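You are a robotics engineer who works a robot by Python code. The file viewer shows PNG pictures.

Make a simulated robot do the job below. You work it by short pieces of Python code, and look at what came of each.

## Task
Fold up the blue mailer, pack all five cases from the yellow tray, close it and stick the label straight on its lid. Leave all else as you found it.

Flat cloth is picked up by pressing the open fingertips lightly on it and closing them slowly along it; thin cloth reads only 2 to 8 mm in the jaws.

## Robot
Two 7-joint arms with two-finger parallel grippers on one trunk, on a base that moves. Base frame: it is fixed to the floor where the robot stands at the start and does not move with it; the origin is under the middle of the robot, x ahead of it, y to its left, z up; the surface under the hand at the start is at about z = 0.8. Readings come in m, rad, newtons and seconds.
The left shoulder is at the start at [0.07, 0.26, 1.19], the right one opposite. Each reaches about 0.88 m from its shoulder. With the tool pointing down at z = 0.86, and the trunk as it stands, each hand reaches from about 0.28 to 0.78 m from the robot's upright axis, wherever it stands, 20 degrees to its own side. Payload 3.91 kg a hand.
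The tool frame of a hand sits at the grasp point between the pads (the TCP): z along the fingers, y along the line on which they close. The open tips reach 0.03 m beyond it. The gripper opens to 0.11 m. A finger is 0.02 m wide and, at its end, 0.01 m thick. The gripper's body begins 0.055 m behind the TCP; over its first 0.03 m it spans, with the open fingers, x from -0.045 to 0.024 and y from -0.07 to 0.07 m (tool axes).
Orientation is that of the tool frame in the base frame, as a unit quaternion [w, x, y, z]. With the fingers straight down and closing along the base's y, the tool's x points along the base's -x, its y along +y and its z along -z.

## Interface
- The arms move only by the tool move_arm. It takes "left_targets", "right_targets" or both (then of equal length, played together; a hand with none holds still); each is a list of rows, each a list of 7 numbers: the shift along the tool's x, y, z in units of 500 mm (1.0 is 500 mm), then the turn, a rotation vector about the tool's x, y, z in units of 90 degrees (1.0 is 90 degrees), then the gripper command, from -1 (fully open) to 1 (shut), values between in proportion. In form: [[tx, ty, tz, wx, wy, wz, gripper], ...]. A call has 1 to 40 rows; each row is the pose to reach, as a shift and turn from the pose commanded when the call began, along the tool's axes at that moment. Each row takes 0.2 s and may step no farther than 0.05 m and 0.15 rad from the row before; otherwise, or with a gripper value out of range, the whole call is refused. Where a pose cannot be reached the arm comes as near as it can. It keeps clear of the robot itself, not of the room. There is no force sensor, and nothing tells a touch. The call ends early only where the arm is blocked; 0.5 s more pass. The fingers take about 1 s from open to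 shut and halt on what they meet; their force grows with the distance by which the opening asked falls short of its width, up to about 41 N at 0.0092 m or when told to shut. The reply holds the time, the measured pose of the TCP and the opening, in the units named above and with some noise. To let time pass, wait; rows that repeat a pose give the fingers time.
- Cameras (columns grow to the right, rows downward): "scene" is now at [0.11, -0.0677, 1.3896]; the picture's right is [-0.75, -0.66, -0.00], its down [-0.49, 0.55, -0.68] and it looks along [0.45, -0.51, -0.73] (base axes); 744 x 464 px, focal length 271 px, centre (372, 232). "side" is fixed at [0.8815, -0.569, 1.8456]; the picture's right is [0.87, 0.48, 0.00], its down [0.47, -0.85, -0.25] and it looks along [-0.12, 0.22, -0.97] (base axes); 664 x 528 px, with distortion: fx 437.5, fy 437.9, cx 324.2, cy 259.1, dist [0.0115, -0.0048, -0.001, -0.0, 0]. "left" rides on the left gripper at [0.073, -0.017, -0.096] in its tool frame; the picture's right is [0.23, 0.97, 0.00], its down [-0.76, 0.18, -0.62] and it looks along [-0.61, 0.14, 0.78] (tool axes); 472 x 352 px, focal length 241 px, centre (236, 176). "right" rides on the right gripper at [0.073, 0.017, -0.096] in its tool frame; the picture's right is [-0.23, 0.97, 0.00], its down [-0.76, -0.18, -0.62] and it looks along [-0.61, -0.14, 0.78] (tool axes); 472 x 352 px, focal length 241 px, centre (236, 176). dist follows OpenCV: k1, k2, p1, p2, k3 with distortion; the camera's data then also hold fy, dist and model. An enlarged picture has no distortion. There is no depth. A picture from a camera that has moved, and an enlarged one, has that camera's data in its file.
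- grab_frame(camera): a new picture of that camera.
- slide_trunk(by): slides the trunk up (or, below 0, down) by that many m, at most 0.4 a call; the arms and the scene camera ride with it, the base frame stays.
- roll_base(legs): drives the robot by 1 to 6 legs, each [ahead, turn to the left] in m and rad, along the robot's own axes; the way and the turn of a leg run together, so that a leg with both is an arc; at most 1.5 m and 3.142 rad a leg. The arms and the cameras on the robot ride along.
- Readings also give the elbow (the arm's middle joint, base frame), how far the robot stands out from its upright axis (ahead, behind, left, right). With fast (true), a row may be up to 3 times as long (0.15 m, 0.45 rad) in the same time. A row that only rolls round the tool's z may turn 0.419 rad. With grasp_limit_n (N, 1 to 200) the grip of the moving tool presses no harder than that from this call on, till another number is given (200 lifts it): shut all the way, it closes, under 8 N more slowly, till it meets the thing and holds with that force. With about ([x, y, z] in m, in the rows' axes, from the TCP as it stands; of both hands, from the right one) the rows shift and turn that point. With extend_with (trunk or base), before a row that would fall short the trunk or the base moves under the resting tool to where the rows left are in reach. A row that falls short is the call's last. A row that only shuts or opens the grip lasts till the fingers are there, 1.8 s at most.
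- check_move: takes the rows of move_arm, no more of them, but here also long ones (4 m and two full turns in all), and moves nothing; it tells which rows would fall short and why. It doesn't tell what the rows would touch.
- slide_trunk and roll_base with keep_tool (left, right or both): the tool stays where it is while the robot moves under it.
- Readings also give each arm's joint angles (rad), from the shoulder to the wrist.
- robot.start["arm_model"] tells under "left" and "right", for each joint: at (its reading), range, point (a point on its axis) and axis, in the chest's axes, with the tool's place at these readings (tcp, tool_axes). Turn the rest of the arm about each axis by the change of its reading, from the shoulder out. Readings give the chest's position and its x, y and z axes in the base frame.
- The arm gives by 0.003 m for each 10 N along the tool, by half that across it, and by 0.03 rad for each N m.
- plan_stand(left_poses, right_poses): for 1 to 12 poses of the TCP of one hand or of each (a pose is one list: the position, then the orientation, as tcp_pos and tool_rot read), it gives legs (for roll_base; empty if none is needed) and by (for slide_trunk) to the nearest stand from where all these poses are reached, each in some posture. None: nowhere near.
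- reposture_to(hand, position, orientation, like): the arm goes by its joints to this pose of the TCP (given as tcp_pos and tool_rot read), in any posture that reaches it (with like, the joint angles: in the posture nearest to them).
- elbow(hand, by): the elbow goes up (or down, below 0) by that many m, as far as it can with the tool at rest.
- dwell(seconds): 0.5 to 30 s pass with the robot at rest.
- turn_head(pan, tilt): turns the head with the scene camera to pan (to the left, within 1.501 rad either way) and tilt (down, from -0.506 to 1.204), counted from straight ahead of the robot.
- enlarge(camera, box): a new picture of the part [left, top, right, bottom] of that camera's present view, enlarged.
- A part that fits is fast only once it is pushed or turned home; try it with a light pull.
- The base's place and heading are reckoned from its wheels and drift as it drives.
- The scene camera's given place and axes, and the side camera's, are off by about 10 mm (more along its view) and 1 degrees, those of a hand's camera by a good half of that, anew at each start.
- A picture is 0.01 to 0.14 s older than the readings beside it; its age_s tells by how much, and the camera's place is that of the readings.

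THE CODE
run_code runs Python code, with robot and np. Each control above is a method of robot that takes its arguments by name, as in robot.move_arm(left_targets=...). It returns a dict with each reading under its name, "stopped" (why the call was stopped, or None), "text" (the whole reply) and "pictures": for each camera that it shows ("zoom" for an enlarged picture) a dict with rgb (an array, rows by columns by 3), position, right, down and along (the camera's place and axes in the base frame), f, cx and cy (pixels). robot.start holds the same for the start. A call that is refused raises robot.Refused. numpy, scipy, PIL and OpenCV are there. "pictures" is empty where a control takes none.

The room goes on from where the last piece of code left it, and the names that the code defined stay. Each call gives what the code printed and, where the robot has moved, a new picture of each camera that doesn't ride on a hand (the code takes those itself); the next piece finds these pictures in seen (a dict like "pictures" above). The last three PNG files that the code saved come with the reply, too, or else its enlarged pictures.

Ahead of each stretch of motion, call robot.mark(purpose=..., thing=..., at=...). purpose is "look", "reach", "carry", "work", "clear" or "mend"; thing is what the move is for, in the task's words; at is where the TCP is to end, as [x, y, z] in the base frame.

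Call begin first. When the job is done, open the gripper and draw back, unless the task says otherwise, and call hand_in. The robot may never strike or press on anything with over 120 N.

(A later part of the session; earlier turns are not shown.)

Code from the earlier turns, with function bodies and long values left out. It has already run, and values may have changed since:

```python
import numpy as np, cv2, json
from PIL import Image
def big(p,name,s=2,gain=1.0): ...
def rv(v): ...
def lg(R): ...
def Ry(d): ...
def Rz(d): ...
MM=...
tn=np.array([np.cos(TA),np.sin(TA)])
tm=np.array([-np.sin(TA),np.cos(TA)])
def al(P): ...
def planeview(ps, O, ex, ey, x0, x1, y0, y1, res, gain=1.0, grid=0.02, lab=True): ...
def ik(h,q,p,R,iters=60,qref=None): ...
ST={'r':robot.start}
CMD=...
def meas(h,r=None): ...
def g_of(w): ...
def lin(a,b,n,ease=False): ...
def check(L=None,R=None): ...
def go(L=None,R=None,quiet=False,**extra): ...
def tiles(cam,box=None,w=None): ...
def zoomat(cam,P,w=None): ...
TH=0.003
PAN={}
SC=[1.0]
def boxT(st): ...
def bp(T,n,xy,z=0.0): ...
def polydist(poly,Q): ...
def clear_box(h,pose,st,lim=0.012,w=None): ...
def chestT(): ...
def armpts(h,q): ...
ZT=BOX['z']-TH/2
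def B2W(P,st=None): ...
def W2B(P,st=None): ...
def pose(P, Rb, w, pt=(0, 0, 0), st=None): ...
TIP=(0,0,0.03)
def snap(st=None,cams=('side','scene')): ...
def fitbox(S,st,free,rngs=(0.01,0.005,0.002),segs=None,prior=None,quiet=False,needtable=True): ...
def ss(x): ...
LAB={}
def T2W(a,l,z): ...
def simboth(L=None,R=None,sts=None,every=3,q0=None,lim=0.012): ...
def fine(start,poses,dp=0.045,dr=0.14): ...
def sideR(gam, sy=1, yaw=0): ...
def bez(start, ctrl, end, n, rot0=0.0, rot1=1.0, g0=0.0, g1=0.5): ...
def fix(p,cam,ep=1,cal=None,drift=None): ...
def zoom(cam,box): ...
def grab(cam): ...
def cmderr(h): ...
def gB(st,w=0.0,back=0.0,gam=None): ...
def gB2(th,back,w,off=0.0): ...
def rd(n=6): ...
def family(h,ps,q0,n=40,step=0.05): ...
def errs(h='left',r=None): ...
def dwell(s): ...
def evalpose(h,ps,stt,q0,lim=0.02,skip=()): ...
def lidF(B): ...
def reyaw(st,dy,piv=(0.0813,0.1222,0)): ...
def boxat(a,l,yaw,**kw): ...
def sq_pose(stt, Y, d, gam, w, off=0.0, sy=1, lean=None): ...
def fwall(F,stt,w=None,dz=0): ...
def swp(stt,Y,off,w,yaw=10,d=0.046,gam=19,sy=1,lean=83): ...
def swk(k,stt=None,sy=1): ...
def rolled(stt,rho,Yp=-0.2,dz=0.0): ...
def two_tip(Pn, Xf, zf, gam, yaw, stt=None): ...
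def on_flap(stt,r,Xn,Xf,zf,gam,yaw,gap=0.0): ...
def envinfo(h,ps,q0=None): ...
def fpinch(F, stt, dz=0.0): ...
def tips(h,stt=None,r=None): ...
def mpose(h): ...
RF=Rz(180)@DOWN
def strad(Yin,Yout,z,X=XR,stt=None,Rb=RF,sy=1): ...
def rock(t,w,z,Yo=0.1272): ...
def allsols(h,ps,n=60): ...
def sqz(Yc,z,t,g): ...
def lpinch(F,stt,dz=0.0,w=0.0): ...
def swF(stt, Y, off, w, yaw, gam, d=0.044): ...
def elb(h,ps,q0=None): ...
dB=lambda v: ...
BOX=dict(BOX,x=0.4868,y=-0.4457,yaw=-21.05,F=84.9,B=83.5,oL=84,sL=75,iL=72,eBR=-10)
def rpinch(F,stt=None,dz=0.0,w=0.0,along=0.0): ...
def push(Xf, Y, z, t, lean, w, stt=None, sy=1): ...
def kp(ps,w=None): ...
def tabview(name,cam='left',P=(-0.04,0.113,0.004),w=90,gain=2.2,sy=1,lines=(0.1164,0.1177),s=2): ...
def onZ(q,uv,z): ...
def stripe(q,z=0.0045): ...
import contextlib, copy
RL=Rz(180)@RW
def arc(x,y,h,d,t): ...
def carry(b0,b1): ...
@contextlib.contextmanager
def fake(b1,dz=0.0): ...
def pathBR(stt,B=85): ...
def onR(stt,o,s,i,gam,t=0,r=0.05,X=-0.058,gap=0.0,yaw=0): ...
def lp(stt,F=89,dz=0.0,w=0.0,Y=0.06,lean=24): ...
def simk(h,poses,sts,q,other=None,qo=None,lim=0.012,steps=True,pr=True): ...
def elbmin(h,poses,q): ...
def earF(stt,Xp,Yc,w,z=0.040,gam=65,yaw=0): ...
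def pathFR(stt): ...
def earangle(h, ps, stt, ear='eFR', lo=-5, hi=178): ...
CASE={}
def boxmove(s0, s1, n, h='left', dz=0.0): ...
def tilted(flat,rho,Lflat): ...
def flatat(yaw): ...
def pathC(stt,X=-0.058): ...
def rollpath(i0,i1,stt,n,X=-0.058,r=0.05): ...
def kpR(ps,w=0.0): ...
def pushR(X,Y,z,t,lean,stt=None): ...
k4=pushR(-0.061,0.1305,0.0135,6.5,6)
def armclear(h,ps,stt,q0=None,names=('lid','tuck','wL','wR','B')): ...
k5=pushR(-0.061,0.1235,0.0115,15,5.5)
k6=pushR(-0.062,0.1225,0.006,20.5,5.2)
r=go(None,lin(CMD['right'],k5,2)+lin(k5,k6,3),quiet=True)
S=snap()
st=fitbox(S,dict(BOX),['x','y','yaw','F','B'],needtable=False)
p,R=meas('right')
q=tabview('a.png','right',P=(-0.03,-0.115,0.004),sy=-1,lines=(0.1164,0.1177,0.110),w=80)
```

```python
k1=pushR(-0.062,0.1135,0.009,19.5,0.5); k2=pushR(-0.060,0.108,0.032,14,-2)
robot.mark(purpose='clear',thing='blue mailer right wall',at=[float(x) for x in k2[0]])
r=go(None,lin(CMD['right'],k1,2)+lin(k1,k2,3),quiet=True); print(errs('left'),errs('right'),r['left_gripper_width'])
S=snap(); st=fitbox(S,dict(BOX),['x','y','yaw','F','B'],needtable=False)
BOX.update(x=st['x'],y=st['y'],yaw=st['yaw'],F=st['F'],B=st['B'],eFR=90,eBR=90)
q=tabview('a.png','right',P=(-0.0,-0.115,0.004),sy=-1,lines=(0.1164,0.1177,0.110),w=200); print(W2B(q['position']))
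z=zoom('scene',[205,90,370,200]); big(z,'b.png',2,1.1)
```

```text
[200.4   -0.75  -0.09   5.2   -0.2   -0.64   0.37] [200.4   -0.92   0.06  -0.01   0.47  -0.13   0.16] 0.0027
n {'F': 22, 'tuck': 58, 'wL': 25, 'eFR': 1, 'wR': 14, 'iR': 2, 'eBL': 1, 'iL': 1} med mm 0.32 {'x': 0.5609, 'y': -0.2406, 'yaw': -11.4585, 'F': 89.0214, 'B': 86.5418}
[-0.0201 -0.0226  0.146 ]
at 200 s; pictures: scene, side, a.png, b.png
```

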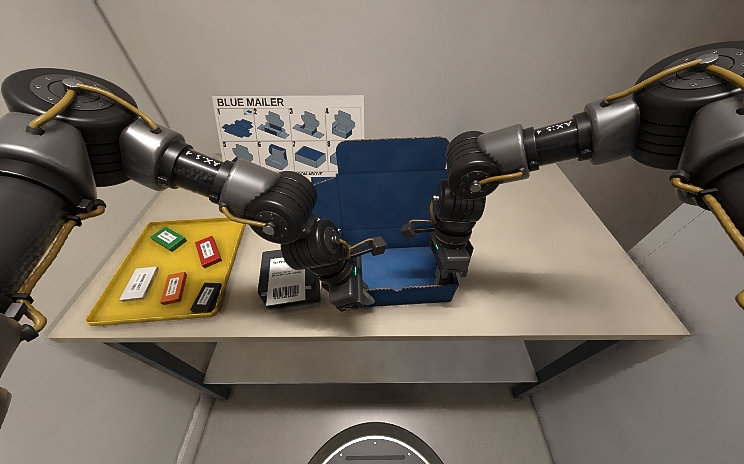

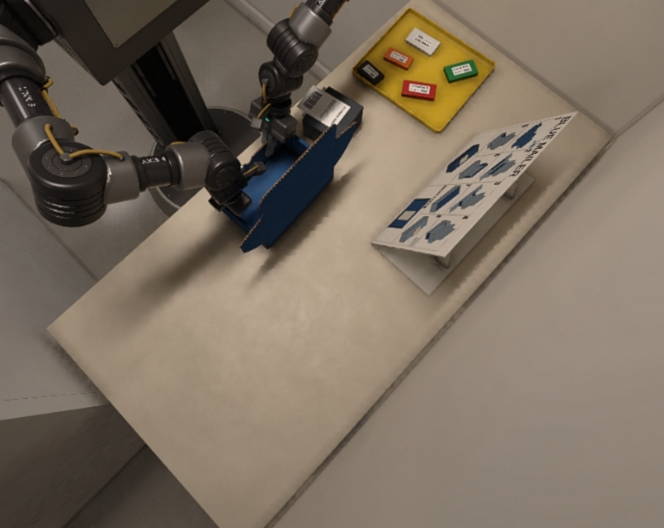

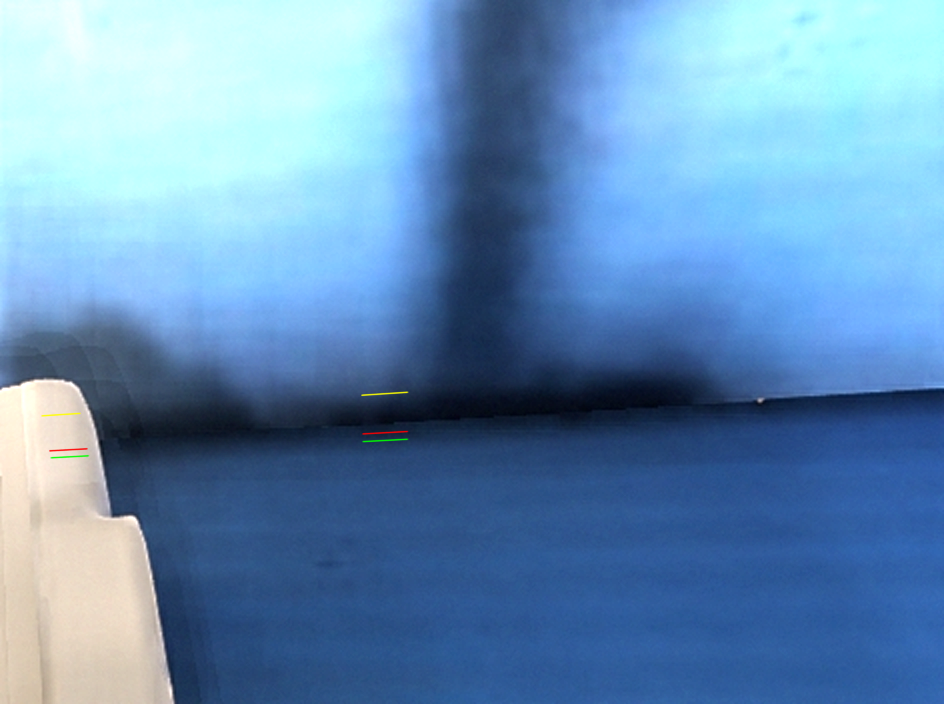

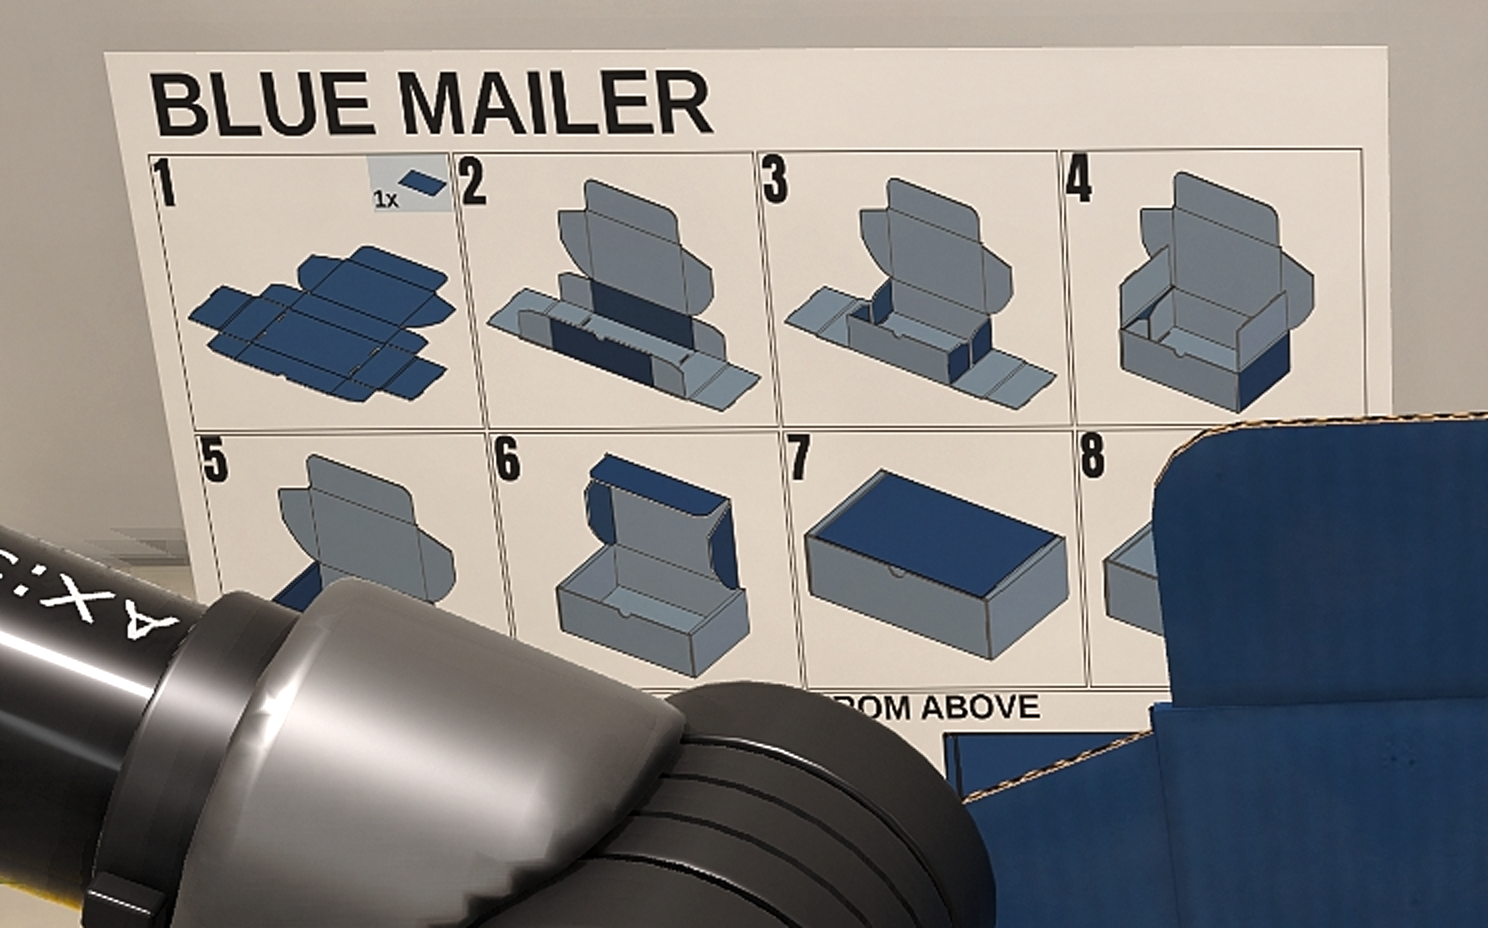

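```python
tn3=np.r_[tn[:2],0]; tm3=np.r_[tm[:2],0]
Tsd=[fix(t,'side') for t in tiles('side',[345,5,500,140],w=100)]
Tsc=[fix(t,'scene') for t in tiles('scene',[80,212,250,330],w=110)]
def pv(T_,z,a0=0.47,a1=0.80,l0=0.27,l1=0.59,res=0.0004,gain=1.2,grid=0.02): return planeview(T_,(0,0,ZT+z),tn3,tm3,a0,a1,l0,l1,res,gain,grid)
Image.fromarray(np.hstack([pv(Tsd,0.024),pv(Tsc,0.024)])).save('a.png')
# height of each case's top: best match of its label between the two views
def ncc(a,b): a=a-a.mean(); b=b-b.mean(); return (a*b).sum()/np.sqrt((a*a).sum()*(b*b).sum())
for k_,cs in CASE.items():
    a_,l_=al(cs['c']); out=[]
    A=pv(Tsd,0.024,a_-0.022,a_+0.022,l_-0.022,l_+0.022,0.0003,1,0).mean(2).astype(np.float32)
    B=pv(Tsc,0.024,a_-0.034,a_+0.034,l_-0.034,l_+0.034,0.0003,1,0).mean(2).astype(np.float32)
    m=cv2.matchTemplate(B,A,cv2.TM_CCOEFF_NORMED); i,j=np.unravel_index(m.argmax(),m.shape); d=(-(i-40)*0.0003)*tn3+(-(j-40)*0.0003)*tm3
    P1=cs['c']; P2=cs['c']+d; o1=np.array(Tsd[0]['position']); o2=np.array(Tsc[0]['position']); d1=(P1-o1); d2=(P2-o2)
    s=np.linalg.lstsq(np.c_[d1,-d2],o2-o1,rcond=None)[0]; Q1=o1+s[0]*d1; Q2=o2+s[1]*d2
    print(k_,round(float(m.max()),2),'shift',np.round(d[:2]*1e3,1),'top z',round((Q1[2]+Q2[2])/2-ZT,4),'miss',np.round((Q2-Q1)*1e3,1))
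```

```text
green 0.94 shift [-5.8  1.5] top z 0.0187 miss [0.1 0.6 0.5]
red 0.95 shift [-5.2  1.6] top z 0.0191 miss [0.1 0.5 0.3]
white 0.96 shift [-9.3  1.2] top z 0.015 miss [0.  0.3 0.2]
orange 0.96 shift [-7.   1.5] top z 0.0169 miss [0.  0.3 0.2]
black 0.98 shift [-6.4  1.7] top z 0.0174 miss [0.  0.2 0.1]
at 200 s; pictures: a.png
```

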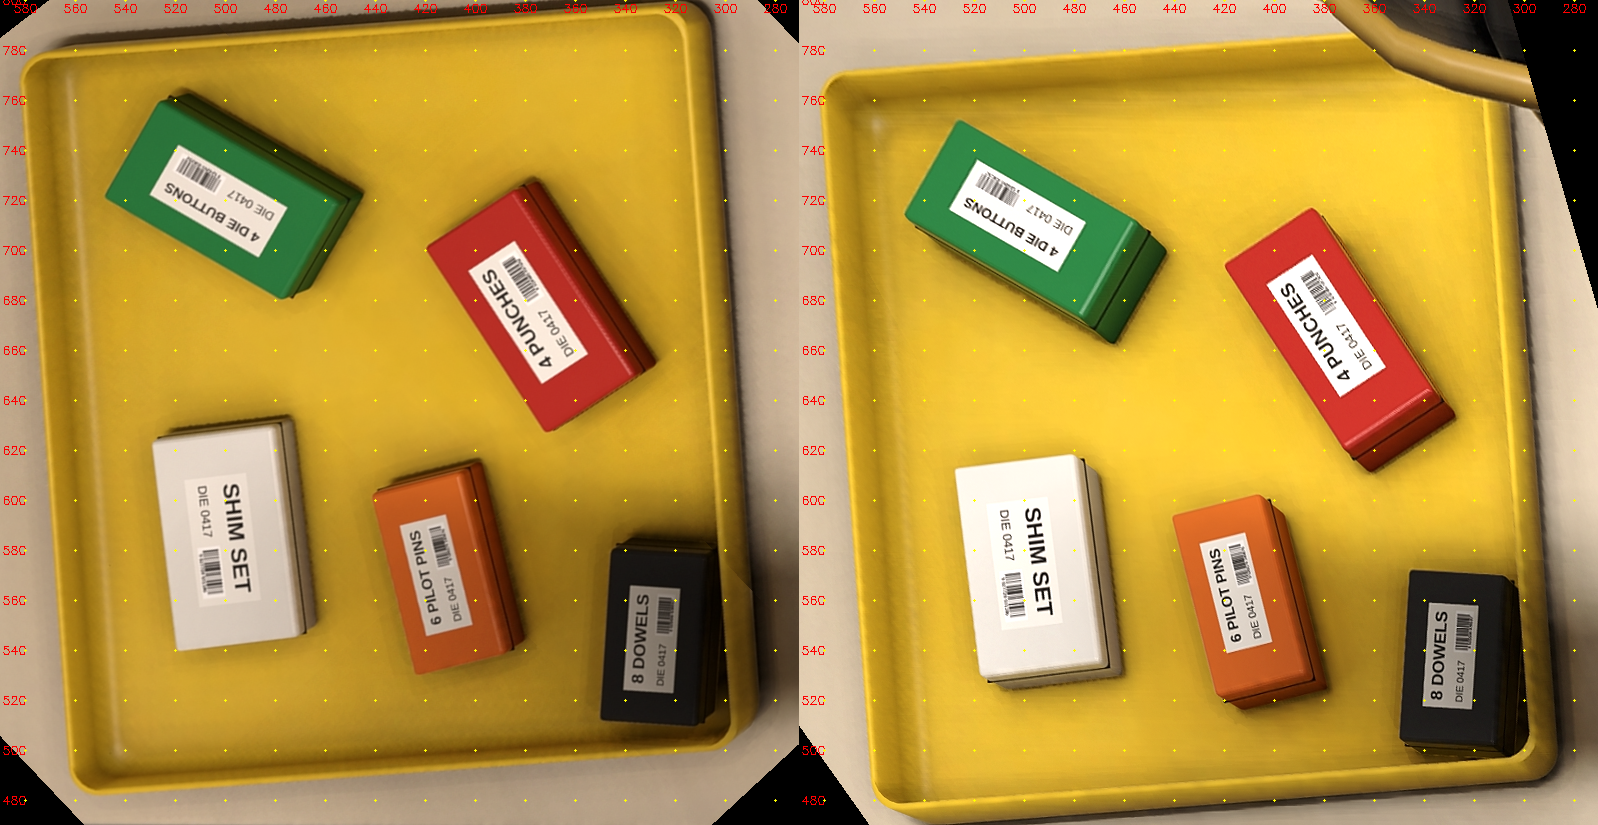

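```python
HT={'green':0.0187,'red':0.0191,'white':0.015,'orange':0.0169,'black':0.0174}
Tsd2=[fix(zoomat('side',CASE['black']['c'],60),'side')]; Tsc2=[fix(zoomat('scene',CASE['black']['c'],70),'scene')]
Image.fromarray(np.hstack([pv(Tsd2,0.0175,0.485,0.60,0.275,0.385,0.00014,1.7,0.01),pv(Tsc2,0.0175,0.485,0.60,0.275,0.385,0.00014,1.7,0.01)])).save('a.png')
# table-level check of the two cameras: the label on the dispenser
Tl=[fix(zoomat('side',[0.565,-0.005,0.8755],90),'side')]; Tl2=[fix(zoomat('scene',[0.565,-0.005,0.8755],100),'scene')]
a_,l_=al(np.array([0.565,-0.005,0])); 
Image.fromarray(np.hstack([pv(Tl,0.0752,a_-0.075,a_+0.105,l_-0.08,l_+0.08,0.00022,1.0,0.01),pv(Tl2,0.0752,a_-0.075,a_+0.105,l_-0.08,l_+0.08,0.00022,1.0,0.01)])).save('b.png'); print(al(np.array(list(LAB.values()) if isinstance(LAB,dict) else LAB)))
```

```text
[[0.6001 0.1835]
 [0.6116 0.1084]
 [0.499  0.091 ]
 [0.4873 0.1659]
 [0.6226 0.208 ]
 [0.6402 0.0922]
 [0.5348 0.0764]
 [0.5181 0.1909]
 [0.5249 0.0829]
 [0.5098 0.1811]]
at 200 s; pictures: a.png, b.png
```

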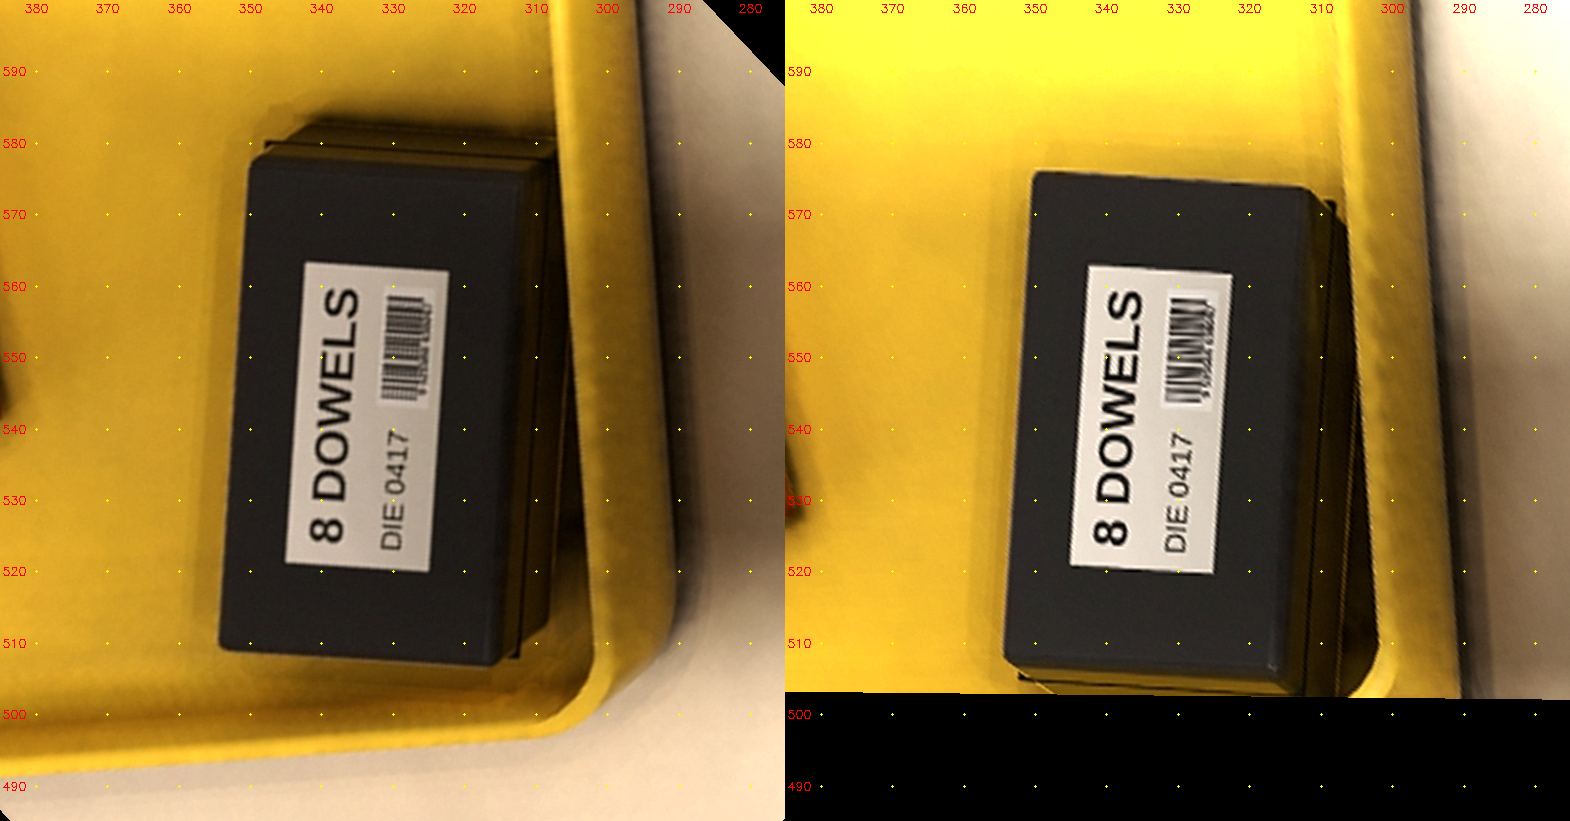

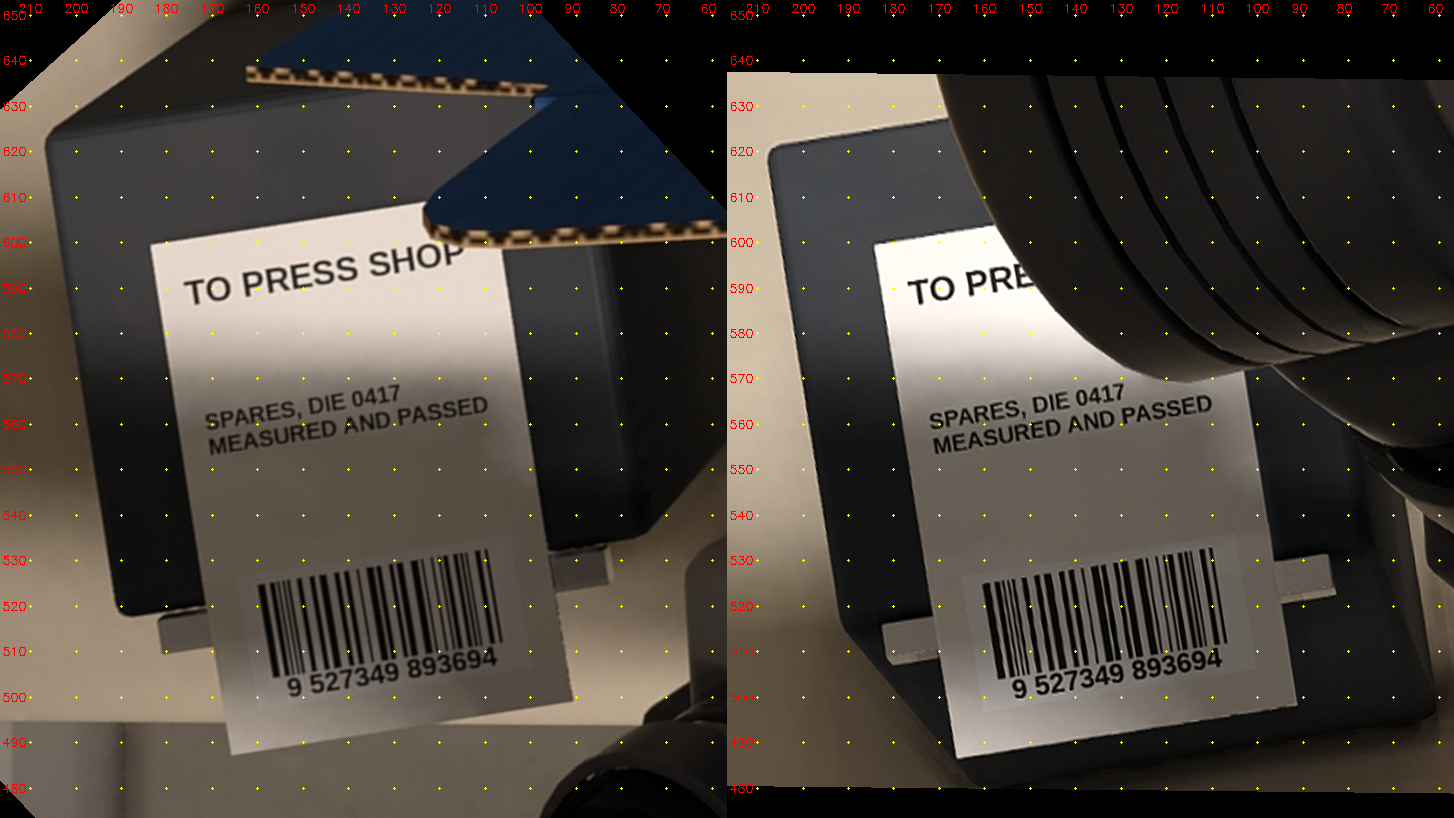

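```python
def caseview(ps,cs,res=0.0002,m=0.016,gain=1.0,z=None):
    ex=Rz(cs['yaw'])[:,0]; ey=Rz(cs['yaw'])[:,1]; O=np.array(cs['c']); 
    if z is not None: O=np.r_[O[:2],z]
    return planeview(ps,O,ex,ey,-cs['L']/2-m,cs['L']/2+m,-cs['W']/2-m,cs['W']/2+m,res,gain,0)
def labelfit(ps,cs,res=0.0002,m=0.0):
    im=caseview(ps,cs,res,m).astype(float); H,W=im.shape[:2]
    col=np.median(np.vstack([im[25:45,40:-40].reshape(-1,3),im[-45:-25,40:-40].reshape(-1,3)]),0); d=np.linalg.norm(im-col,axis=2)
    mk=(d>0.5*np.percentile(d[H//4:-H//4,W//3:-W//3],70)).astype(np.uint8); mk=cv2.morphologyEx(mk,cv2.MORPH_CLOSE,np.ones((9,9),np.uint8))
    n,lb,stt_,cen=cv2.connectedComponentsWithStats(mk); j=lb[H//2,W//2] or 1+stt_[1:,4].argmax(); pts=np.argwhere(lb==j)[:,::-1].astype(np.float32)
    (u,v),(a,b),an=cv2.minAreaRect(pts); an=(an+45)%90-45
    return (cs['L']/2+m-v*res),(cs['W']/2+m-u*res),-an,max(a,b)*res,min(a,b)*res
ims=[]
for k_,cs in CASE.items():
    o=np.array(Tsd[0]['position']); cs['c']=o+(cs['c']-o)*(ZT+HT[k_]-o[2])/(cs['c'][2]-o[2]); cs['h']=HT[k_]
    zs=[fix(zoomat('side',cs['c'],64),'side'),fix(zoomat('scene',cs['c'],80),'scene')]; col=[]
    for z in zs:
        if k_!='white': print(k_,np.round(labelfit(z,cs),4))
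        im=caseview(z,cs,0.0003,0.012,1.3); H,W=im.shape[:2]; cv2.rectangle(im,(40,40),(W-40,H-40),(0,255,255),1)
        pad=np.zeros((390,260,3),np.uint8); pad[:H,:W]=im; col.append(pad)
    ims.append(np.vstack(col))
Image.fromarray(np.hstack(ims)).save('a.png')
```

```text
green [ 0.0019  0.0023 -0.7162  0.0506  0.0232]
green [ 0.0025  0.0027 -0.5999  0.0506  0.0232]
red [ 0.0007  0.0025 -0.308   0.0541  0.0222]
red [ 0.001   0.003  -0.2368  0.0542  0.0221]
orange [-0.0005  0.0023 -0.      0.0456  0.0192]
orange [-0.0005  0.0025  0.5968  0.0458  0.0192]
black [-0.0005  0.0011 -0.7298  0.0422  0.0202]
black [-0.0008  0.0014 -0.6161  0.0421  0.0201]
at 200 s; pictures: a.png
```

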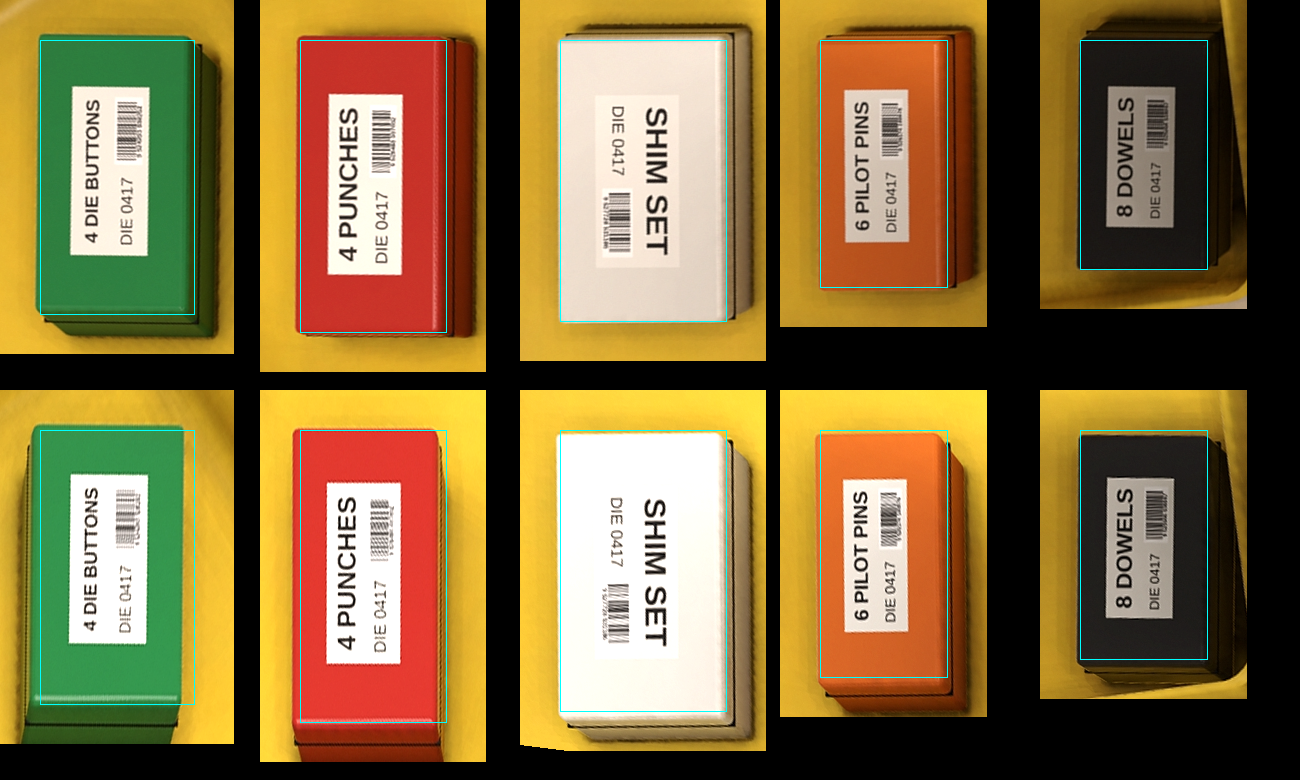

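```python
upd={'green':(0.0022,0.0025,-0.65,0.083,0.045),'red':(0.0008,0.0027,-0.27,0.089,0.043),'orange':(-0.0005,0.0024,0.3,0.075,0.0375),'black':(-0.0006,0.0012,-0.67,0.069,0.039),'white':(-0.0002,0.002,0,0.085,0.050)}
for k_,(dx,dy,da,L_,W_) in upd.items():
    cs=CASE[k_]; cs['c']=cs['c']+Rz(cs['yaw'])@np.array([dx,dy,0]); cs['yaw']+=da; cs['L']=L_; cs['W']=W_
def wingpose(stt,sy,th,om,u=0.092,v=0.058,gam=25,yaw=0,gap=0.0):
    # closed fingers from the side sy; the near finger's upper outer corner lies on the wing's outer face
    n='wL' if sy>0 else 'wR'; s2=dict(stt,lid=th,**{n:om}); T=boxT(s2); P=bp(T,n,(0.1592+u,sy*(0.1138+v)),-TH/2-gap)[0]
    R=Rz(stt['yaw'])@sideR(gam,sy,-sy*yaw); s_=-np.sign((Rz(-stt['yaw'])@R)[0,1])
    return [P-R@np.array([0.009,s_*0.009,0.029]),R,1.0],s2
KW=[(0,0,0),(8,10,0),(12,22,0),(13,45,0),(12,70,2),(11,88,5),(13,98,8),(28,98,8),(46,97,8)]
def wingkeys(stt,sy,gam=25,y0=0):
    o=[wingpose(stt,sy,th,om,gam=gam,yaw=y0+yw) for th,om,yw in KW]; return [a for a,b in o],[dict(b,wL=om,wR=om) for (a,b),(th,om,yw) in zip(o,KW)]
qR0=np.array([1.3,0.7,-2.0,1.1,-0.3,1.3,-2.3]); qL0=np.array([1.3,0.7,-2.0,1.3,-0.3,0.9,-2.0])
for gam in(25,40):
    print('gam',gam); P,Ss=wingkeys(BOX,-1,gam); simk('right',P[::2],Ss[::2],qR0,lim=0.012)
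    P,Ss=wingkeys(BOX,1,gam); simk('left',P[::2],Ss[::2],np.array(ST['r']['left_joint angles']),lim=0.012)
print(np.round(MM['left']['rg'].T,2))
```

```text
gam 25
0 q[ 1.6  0.8 -1.9  1.2 -0.4  1.  -2.2] elb[ 0.46 -0.55] z1.18 wall -0.631 env 0.308 low 0.154 {'f+:wR': 8.6, 'f-:wR': -1.3}
1 q[ 1.6  0.9 -1.9  1.4 -0.4  0.9 -2.2] elb[ 0.43 -0.58] z1.18 wall -0.660 env 0.332 low 0.150 {'f+:wR': 7.8, 'f-:wR': -1.3}
2 q[ 1.5  0.9 -1.9  1.6 -0.4  0.8 -2.1] elb[ 0.42 -0.59] z1.17 wall -0.666 env 0.325 low 0.145 {'f+:wR': 1.5, 'f-:wR': -1.5}
3 q[ 1.5  0.8 -1.9  1.6 -0.4  0.9 -2.2] elb[ 0.45 -0.56] z1.17 wall -0.643 env 0.296 low 0.143 {'f+:wR': -1.5, 'f-:wR': -1.4}
4 q[ 1.5  0.8 -1.9  1.6 -0.3  0.8 -2.2] elb[ 0.44 -0.57] z1.15 wall -0.652 env 0.283 low 0.091 {'f+:wR': -1.5, 'f+:sR': 10.4, 'f+:iR': 11.2, 'f-:wR': -1.4, 'f-:sR': 9.8, 'f-:iR': 10.9}
0 q[ 1.6  0.8 -1.9  1.5 -0.2  0.7 -1.9] elb[0.45 0.45] z1.18 wall 0.083 env 0.091 low 0.154 {'f+:wL': -1.3, 'f-:wL': 8.6}
1 q[ 1.6  0.8 -1.9  1.7 -0.2  0.6 -1.9] elb[0.44 0.47] z1.18 wall 0.077 env 0.076 low 0.150 {'f+:wL': -1.3, 'f-:wL': 7.8}
2 q[ 1.5  0.8 -1.9  1.8 -0.2  0.5 -1.9] elb[0.44 0.47] z1.17 wall 0.042 env 0.073 low 0.145 {'f+:wL': -1.5, 'f-:wL': 1.5}
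3 q[ 1.5  0.7 -1.9  1.7 -0.2  0.6 -2. ] elb[0.47 0.44] z1.17 wall 0.013 env 0.072 low 0.143 {'f+:wL': -1.4, 'f-:wL': -1.5}
4 q[ 1.5  0.7 -2.   1.8 -0.2  0.5 -2.1] elb[0.46 0.45] z1.14 wall 0.012 env 0.019 low 0.091 {'f+:wL': -1.4, 'f+:sL': 9.8, 'f+:iL': 10.9, 'f-:wL': -1.5, 'f-:sL': 10.4, 'f-:iL': 11.2}
gam 40
0 q[ 1.8  0.7 -2.1  1.3 -0.5  0.9 -2.2] elb[ 0.47 -0.54] z1.23 wall -0.616 env 0.308 low 0.156 {'f+:wR': 8.4, 'f-:wR': -1.5}
1 q[ 1.8  0.8 -2.1  1.5 -0.5  0.8 -2.2] elb[ 0.44 -0.57] z1.23 wall -0.645 env 0.331 low 0.152 {'f+:wR': 7.7, 'f-:wR': -1.4}
2 q[ 1.8  0.8 -2.   1.7 -0.5  0.7 -2.1] elb[ 0.44 -0.57] z1.23 wall -0.650 env 0.325 low 0.147 {'f+:wR': 1.4, 'f-:wR': -1.4}
3 q[ 1.8  0.8 -2.   1.6 -0.5  0.7 -2.1] elb[ 0.46 -0.55] z1.23 wall -0.626 env 0.296 low 0.146 {'f+:wR': -1.4, 'f-:wR': -1.5}
4 q[ 1.7  0.8 -2.1  1.7 -0.5  0.6 -2.2] elb[ 0.45 -0.56] z1.20 wall -0.639 env 0.283 low 0.093 {'f+:wR': -1.3, 'f+:sR': 11.8, 'f-:wR': -1.3, 'f-:sR': 11.8}
0 q[ 1.7  0.7 -2.   1.6 -0.4  0.6 -1.9] elb[0.47 0.43] z1.23 wall 0.083 env 0.093 low 0.156 {'f+:wL': -1.5, 'f-:wL': 8.4}
1 q[ 1.7  0.8 -2.   1.7 -0.4  0.5 -1.9] elb[0.45 0.45] z1.23 wall 0.077 env 0.078 low 0.152 {'f+:wL': -1.4, 'f-:wL': 7.7}
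2 q[ 1.7  0.7 -2.   1.8 -0.4  0.4 -1.9] elb[0.46 0.45] z1.22 wall 0.042 env 0.080 low 0.147 {'f+:wL': -1.4, 'f-:wL': 1.4}
3 q[ 1.7  0.6 -2.   1.8 -0.4  0.4 -1.9] elb[0.48 0.42] z1.22 wall 0.013 env 0.093 low 0.146 {'f+:wL': -1.5, 'f-:wL': -1.4}
4 q[ 1.6  0.7 -2.   1.9 -0.4  0.3 -2. ] elb[0.48 0.42] z1.19 wall 0.012 env 0.046 low 0.093 {'f+:wL': -1.3, 'f+:sL': 11.8, 'f-:wL': -1.3, 'f-:sL': 11.8}
[[-1.15 -0.4  -2.57  0.03 -1.47 -2.01 -3.  ]
 [ 2.97  2.57  2.57  2.51  1.47  2.01  3.  ]]
at 200 s; pictures: none, as the robot has not moved
```

```python
def fillet(pts,rs,m=30):
    pts=[np.array(p,float) for p in pts]; out=[pts[0]]
    for a,b,c_,r in zip(pts,pts[1:],pts[2:],rs):
        ra,rb=(r,r) if np.isscalar(r) else r
        p0=b+(a-b)*min(1,ra/np.linalg.norm(a-b)); p1=b+(c_-b)*min(1,rb/np.linalg.norm(c_-b))
        for t in np.linspace(0,1,m): out.append((1-t)**2*p0+2*t*(1-t)*b+t*t*p1)
    return np.array(out+[pts[-1]])
def along(start,end,mid,rs,vmax=0.044,rot=(0.1,0.8),g=(0.1,0.6),v0=0.018,v1=0.011,acc=0.0006,Rmid=None):
    # tip follows a rounded polyline; speed ramps up and down; rotation and grip are blended over parts of the length
    B=fillet([start[0]+start[1]@TIP]+list(mid)+[end[0]+end[1]@TIP],rs); d=np.r_[0,np.cumsum(np.linalg.norm(np.diff(B,axis=0),axis=1))]; Lg=d[-1]
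    wv=lg(start[1].T@end[1]); s=np.linspace(0,Lg,2000); v=np.minimum(vmax,np.minimum(np.sqrt(v0**2+2*0.012*s),np.sqrt(v1**2+2*0.006*(Lg-s))))
    fr=lambda x:(lambda u:0.75*u+0.25*ss(u))(np.clip((x/Lg-rot[0])/(rot[1]-rot[0]),0,1))
    dr=np.gradient(fr(s),s)*np.linalg.norm(wv); v=np.minimum(v,0.14/np.maximum(dr,1e-6)); t=np.r_[0,np.cumsum(np.diff(s)/v[1:])]; n=int(np.ceil(t[-1])); out=[]
    for x in np.interp(np.linspace(0,t[-1],n+1)[1:],t,s):
        R=start[1]@rv(wv*fr(x)); P=np.array([np.interp(x,d,B[:,k]) for k in range(3)])
        out.append([P-R@TIP,R,start[2]+(end[2]-start[2])*float(np.clip((x/Lg-g[0])/(g[1]-g[0]),0,1))])
    out[-1]=end
    return fine(start,out,0.0495,0.149)
ZG=0.0052
def pickpose(k_,w=None,z=ZG):
    cs=CASE[k_]; ends=k_=='red'; R=Rz(cs['yaw']+(90 if ends else 0))@RF; w=(cs['L'] if ends else cs['W'])+0.014 if w is None else w
    return [np.r_[cs['c'][:2],ZT+z]-R@TIP,R,g_of(w)]
SLOT={'white':(0.0235,-0.062),'orange':(-0.038,-0.067),'green':(-0.036,0.015),'black':(0.0235,0.0205),'red':(0.005,0.083)}
def placepose(k_,dy=0.0,z=ZG+0.0006):
    p=pose((SLOT[k_][0],SLOT[k_][1]+dy,z),RL,0,TIP,BOX); p[2]=1.0; return p
L0=[CMD['left'][0]+[0,0,0.003],CMD['left'][1],g_of(0.03)]; e=pickpose('white'); ct=e[0]+e[1]@TIP
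PL=[[CMD['left'][0],CMD['left'][1],g_of(0.03)]]+along(L0,e,[B2W((-0.083,0.088,0.135)),np.r_[ct[:2],ZT+0.125]],[0.045,(0.16,0.095)],rot=(0.1,0.82),g=(0.15,0.5))
Rpark=pose((0.03,-0.235,0.16),sideR(45,-1),0,TIP,BOX); Rpark[2]=1.0
PR=along(CMD['right'],Rpark,[B2W((-0.052,-0.103,0.14))],[(0.05,0.09)],vmax=0.03,rot=(0.25,1.0))
print(len(PL),len(PR)); q=simboth(PL,PR,[dict(BOX,F=86)],every=2,lim=0.015); r=check(PL,PR)
for k_ in SLOT: 
    pp=placepose(k_); w=(CASE[k_]['L'] if k_=='red' else CASE[k_]['W'])+0.005; pp[2]=g_of(w)
    print(k_,end=' '); simk('left',[pickpose(k_),pp],[dict(BOX,F=86)],q['left'],Rpark,q['right'],lim=0.012); print('   ',armclear('left',pp,BOX,q['left']))
```

```text
21 10
0  hh 0.020  l q[ 1.7  0.3 -2.1  2.  -0.7 -0.2 -1.4] ENV 0.041 {'f+:F': 8.7, 'body:oL': 13.0, 'body:sL': 12.4} r q[ 1.8  0.3 -2.1  1.8 -1.1  0.4 -1.7] {'f+:eFR': 11.1, 'f+:oR': 13.9, 'f+:sR': 8.8, 'f+:iR': 7.3, 'f-:eFR': 11.2, 'f-:oR': 14.0, 'f-:sR': 8.9, 'f-:iR': 7.5}
2  hh 0.047  l q[ 1.8  0.3 -2.   2.1 -0.7 -0.1 -1.4] {'f+:F': 10.4} r q[ 1.9  0.4 -2.1  1.8 -1.1  0.4 -1.7] {}
4  hh 0.176  l q[ 1.9  0.5 -2.   2.2 -0.8 -0.  -1.2] {} r q[ 1.9  0.6 -2.   1.8 -1.   0.5 -1.9] {}
6  hh 0.332  l q[ 2.   0.6 -2.1  2.3 -0.9 -0.  -1. ] ENV 0.052 {} r q[ 1.9  0.8 -2.   1.7 -0.9  0.6 -2.1] {}
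8  hh 0.468  l q[ 2.   0.8 -2.2  2.2 -0.9  0.  -0.9] ENV 0.056 {} r q[ 1.8  0.9 -2.   1.6 -0.8  0.7 -2.3] WALL -0.672 {}
10  hh 0.546  l q[ 2.1  0.9 -2.2  2.2 -1.   0.1 -0.9] {} r q[ 1.8  0.9 -2.   1.6 -0.8  0.8 -2.3] WALL -0.676 {}
12  hh 0.609  l q[ 2.1  1.  -2.3  2.  -1.1  0.2 -0.8] LWALL 0.591 {} r q[ 1.8  0.9 -2.   1.6 -0.8  0.8 -2.3] WALL -0.676 {}
14  hh 0.686  l q[ 2.1  1.  -2.4  1.8 -1.2  0.2 -0.8] LWALL 0.602 {} r q[ 1.8  0.9 -2.   1.6 -0.8  0.8 -2.3] WALL -0.676 {}
16  hh 0.748  l q[ 2.1  1.  -2.4  1.6 -1.2  0.2 -1. ] LWALL 0.607 {} r q[ 1.8  0.9 -2.   1.6 -0.8  0.8 -2.3] WALL -0.676 {}
18  hh 0.766  l q[ 1.9  1.  -2.4  1.5 -1.   0.2 -1. ] LWALL 0.606 {} r q[ 1.8  0.9 -2.   1.6 -0.8  0.8 -2.3] WALL -0.676 {}
20  hh 0.761  l q[ 1.8  1.  -2.4  1.5 -1.   0.2 -1. ] LWALL 0.603 {'f+:table': 5.2, 'f-:table': 5.2} r q[ 1.8  0.9 -2.   1.6 -0.8  0.8 -2.3] WALL -0.676 {}
every row is in reach
white 0 q[ 1.8  1.  -2.4  1.5 -1.   0.2 -1. ] elb[0.38 0.52] z1.22 wall 0.429 env 0.247 low 0.005 hh 0.761 {'f+:table': 5.2, 'f-:table': 5.2}
1 q[ 1.4 -0.4 -1.7  0.8 -1.4 -0.1  1.2] IK!0.007 elb[0.51 0.05] z1.14 wall -0.208 env 0.144 low 0.006 hh 0.122 {'f+:base': 2.8, 'f+:table': 5.8, 'f-:base': 2.8, 'f-:table': 5.8, 'body:lid': 4.8}
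    {'lid': 32, 'tuck': 9, 'wL': 116, 'wR': 54, 'B': 168}
orange 0 q[ 1.8  1.  -2.3  1.7 -1.   0.1 -0.6] elb[0.39 0.51] z1.23 wall 0.353 env 0.161 low 0.005 hh 0.684 {'f+:table': 5.2, 'f-:table': 5.2}
1 q[ 1.6 -0.3 -1.9  1.2 -1.2  0.1  1.6] elb[0.51 0.06] z1.17 wall -0.227 env 0.145 low 0.006 hh 0.124 {'f+:base': 2.8, 'f+:table': 5.8, 'f-:base': 2.8, 'f-:F': 8.6, 'f-:table': 5.8, 'body:F': 11.8}
    {'lid': 90, 'tuck': 80, 'wL': 151, 'wR': 99, 'B': 195}
green 0 q[ 1.5  0.5 -2.4  0.5 -1.   0.7 -0.4] elb[0.5  0.39] z1.15 wall 0.309 env 0.145 low 0.005 hh 0.660 {'f+:table': 5.2, 'f-:table': 5.2}
1 q[ 1.5 -0.1 -1.7  1.4 -1.4 -0.1  1.6] elb[0.54 0.15] z1.14 wall -0.144 env 0.073 low 0.006 hh 0.201 {'f+:base': 2.8, 'f+:table': 5.8, 'f-:base': 2.8, 'f-:F': 6.8, 'f-:table': 5.8, 'body:F': 12.0}
    {'lid': 82, 'tuck': 71, 'wL': 114, 'wR': 133, 'B': 191}
black 0 q[ 1.8  0.9 -2.3  2.  -1.  -0.1 -0.6] elb[0.42 0.49] z1.23 wall 0.271 env 0.078 low 0.005 hh 0.599 {'f+:table': 5.2, 'f-:table': 5.2}
1 q[ 1.6 -0.1 -1.9  1.2 -1.2  0.1  1.4] elb[0.54 0.13] z1.18 wall -0.137 env 0.071 low 0.006 hh 0.199 {'f+:base': 2.8, 'f+:table': 5.8, 'f-:base': 2.8, 'f-:table': 5.8, 'body:lid': 4.8}
    {'lid': 37, 'tuck': 17, 'wL': 77, 'wR': 105, 'B': 170}
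red 0 q[ 1.6  0.7 -2.   1.3 -1.2  0.1  1.1] elb[0.46 0.45] z1.18 wall 0.309 env 0.126 low 0.005 hh 0.640 {'f+:table': 5.2, 'f-:table': 5.2}
1 q[ 1.6  0.1 -1.9  1.5 -1.3  0.   1.5] elb[0.54 0.21] z1.17 wall -0.074 env 0.047 low 0.006 hh 0.262 {'f+:base': 2.8, 'f+:table': 5.8, 'f-:base': 2.8, 'f-:table': 5.8}
    {'lid': 47, 'tuck': 30, 'wL': 56, 'wR': 163, 'B': 174}
at 200 s; pictures: scene, side
```

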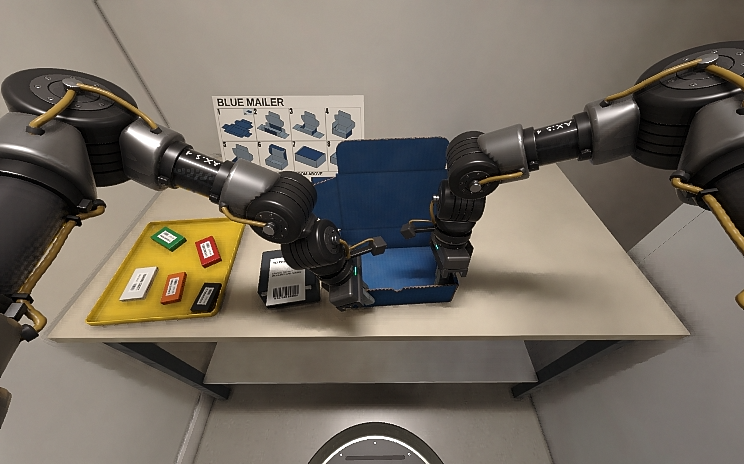

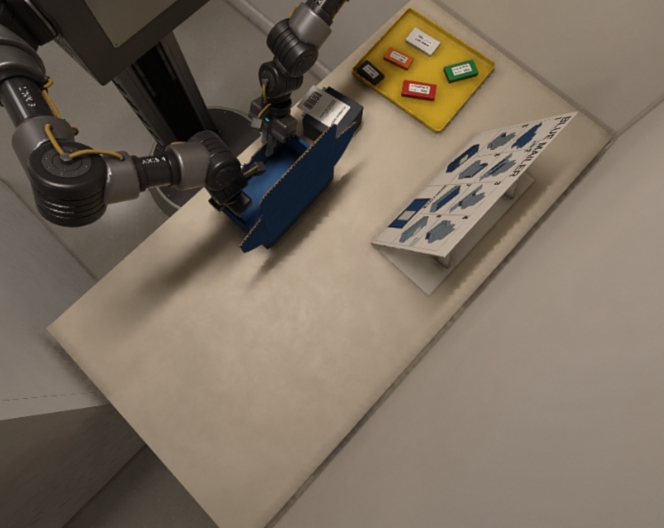

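```python
LEANC={'white':11,'orange':0,'green':0,'black':0,'red':0}
SLOT={'white':(0.022,-0.062),'orange':(-0.039,-0.067),'green':(-0.037,0.015),'black':(0.022,0.0205),'red':(0.003,0.083)}
def pickpose(k_,w=None,z=None):
    cs=CASE[k_]; ends=k_=='red'; R=Rz(cs['yaw']+(90 if ends else 0))@RF@Ry(-LEANC[k_]); w=(cs['L'] if ends else cs['W'])+0.014 if w is None else w
    z=ZG+0.008*np.sin(np.radians(abs(LEANC[k_]))) if z is None else z
    return [np.r_[cs['c'][:2],ZT+z]-R@TIP,R,g_of(w)]
def placepose(k_,dy=0.0,dz=0.0005):
    z=ZG+0.008*np.sin(np.radians(abs(LEANC[k_])))+dz
    p=pose((SLOT[k_][0],SLOT[k_][1]+dy,z),RL@Ry(-LEANC[k_]),0,TIP,BOX); p[2]=1.0; return p
tipof=lambda p: p[0]+p[1]@TIP
def carrypath(a,b):
    P0=tipof(a); Pb=W2B(tipof(b)); Xv=min(Pb[0],-0.005)
    return along(a,b,[np.r_[P0[:2],ZT+0.14],B2W((-0.02,max(0.2,Pb[1]+0.11),0.135)),B2W((Xv,Pb[1],0.135)),B2W((Pb[0],Pb[1],0.06))],[(0.10,0.12),0.05,0.045,0.025],rot=(0.06,0.56))
def backpath(a,b):
    Pa=W2B(tipof(a)); P1=tipof(b); Xv=min(Pa[0],-0.005)
    return along(a,b,[B2W((Pa[0],Pa[1],0.05)),B2W((Xv,Pa[1],0.125)),B2W((-0.02,max(0.2,Pa[1]+0.11),0.12)),np.r_[P1[:2],ZT+0.115]],[0.02,0.04,0.05,(0.13,0.085)],rot=(0.42,0.9),g=(0.4,0.7),v0=0.02,v1=0.012)
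e=pickpose('white'); ct=tipof(e)
PL=[[CMD['left'][0],CMD['left'][1],g_of(0.03)]]+along(L0,e,[B2W((-0.083,0.088,0.135)),np.r_[ct[:2],ZT+0.125]],[0.045,(0.16,0.095)],rot=(0.1,0.82),g=(0.15,0.5))
q=simboth(PL,PR,[dict(BOX,F=86)],every=10,lim=0.015)
e1=[e[0],e[1],1.0]; PC_=carrypath(e1,placepose('white')); print(len(PC_))
C0=copy.deepcopy(CMD); CMD['left']=e1; CMD['right']=Rpark
q2=simboth(PC_,None,[dict(BOX,F=86)],every=2,lim=0.02,q0=q); print(armclear('left',PC_[-1],BOX,q2['left']))
CMD.update(C0)
r=check(PL+PC_[:-1][::2]+[PC_[-1]],None)
```

```text
0  hh 0.020  l q[ 1.7  0.3 -2.1  2.  -0.7 -0.2 -1.4] ENV 0.041 {'f+:F': 8.7, 'body:oL': 13.0, 'body:sL': 12.4} r q[ 1.8  0.3 -2.1  1.8 -1.1  0.4 -1.7] {'f+:eFR': 11.1, 'f+:oR': 13.9, 'f+:sR': 8.8, 'f+:iR': 7.3, 'f-:eFR': 11.2, 'f-:oR': 14.0, 'f-:sR': 8.9, 'f-:iR': 7.5}
10  hh 0.540  l q[ 2.1  0.8 -2.2  2.1 -1.1  0.2 -0.9] {} r q[ 1.8  0.9 -2.   1.6 -0.8  0.8 -2.3] WALL -0.676 {}
20  hh 0.746  l q[ 1.8  0.8 -2.5  1.2 -1.1  0.5 -1.1] {'f+:table': 4.8, 'f-:table': 4.8} r q[ 1.8  0.9 -2.   1.6 -0.8  0.8 -2.3] WALL -0.676 {}
24
0  hh 0.749  l q[ 1.8  0.9 -2.5  1.3 -1.1  0.5 -1.1] {}
2  hh 0.742  l q[ 2.   0.9 -2.5  1.3 -1.3  0.5 -1. ] {}
4  hh 0.687  l q[ 2.1  0.9 -2.3  1.5 -1.3  0.5 -0.5] {}
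6  hh 0.623  l q[ 2.   0.9 -2.2  1.7 -1.3  0.4  0. ] {}
8  hh 0.563  l q[ 2.   0.8 -2.1  1.9 -1.2  0.4  0.5] {}
10  hh 0.492  l q[ 1.9  0.7 -2.   2.  -1.2  0.3  1. ] {}
12  hh 0.411  l q[ 1.9  0.6 -1.9  2.  -1.1  0.2  1.5] ENV 0.058 {}
14  hh 0.326  l q[ 1.8  0.3 -1.9  1.9 -1.1  0.2  1.6] {}
16  hh 0.241  l q[ 1.8  0.1 -1.8  1.7 -1.1  0.2  1.7] {}
18  hh 0.159  l q[ 1.8 -0.1 -1.8  1.4 -1.1  0.3  1.7] {}
20  hh 0.137  l q[ 1.7 -0.2 -1.9  1.2 -1.   0.2  1.6] {'body:lid': 12.3}
22  hh 0.145  l q[ 1.6 -0.2 -2.   1.2 -1.   0.2  1.5] {'f+:base': 15.9, 'f+:table': 18.9, 'f-:base': 15.9, 'f-:table': 18.9, 'body:lid': 6.7, 'body:tuck': 16.8}
23  hh 0.147  l q[ 1.6 -0.2 -2.   1.2 -1.   0.2  1.5] {'f+:base': 2.3, 'f+:table': 5.3, 'f-:base': 2.3, 'f-:table': 5.3, 'body:B': 8.7, 'body:lid': 6.0, 'body:tuck': 18.3}
{'lid': 41, 'tuck': 25, 'wL': 97, 'wR': 88, 'B': 168}
left hand would fall short: row 28, 29, 30, 31, 32, 33, 34 (row 28: joint 3, 7 at its end (1 is at the shoulder); short by 0.024 m and 1.763 rad; the last pose is in reach with the trunk moved by 0.15 m; with extend_with the robot looks for a place from which the rows are in reach)
at 200 s; pictures: scene, side
```

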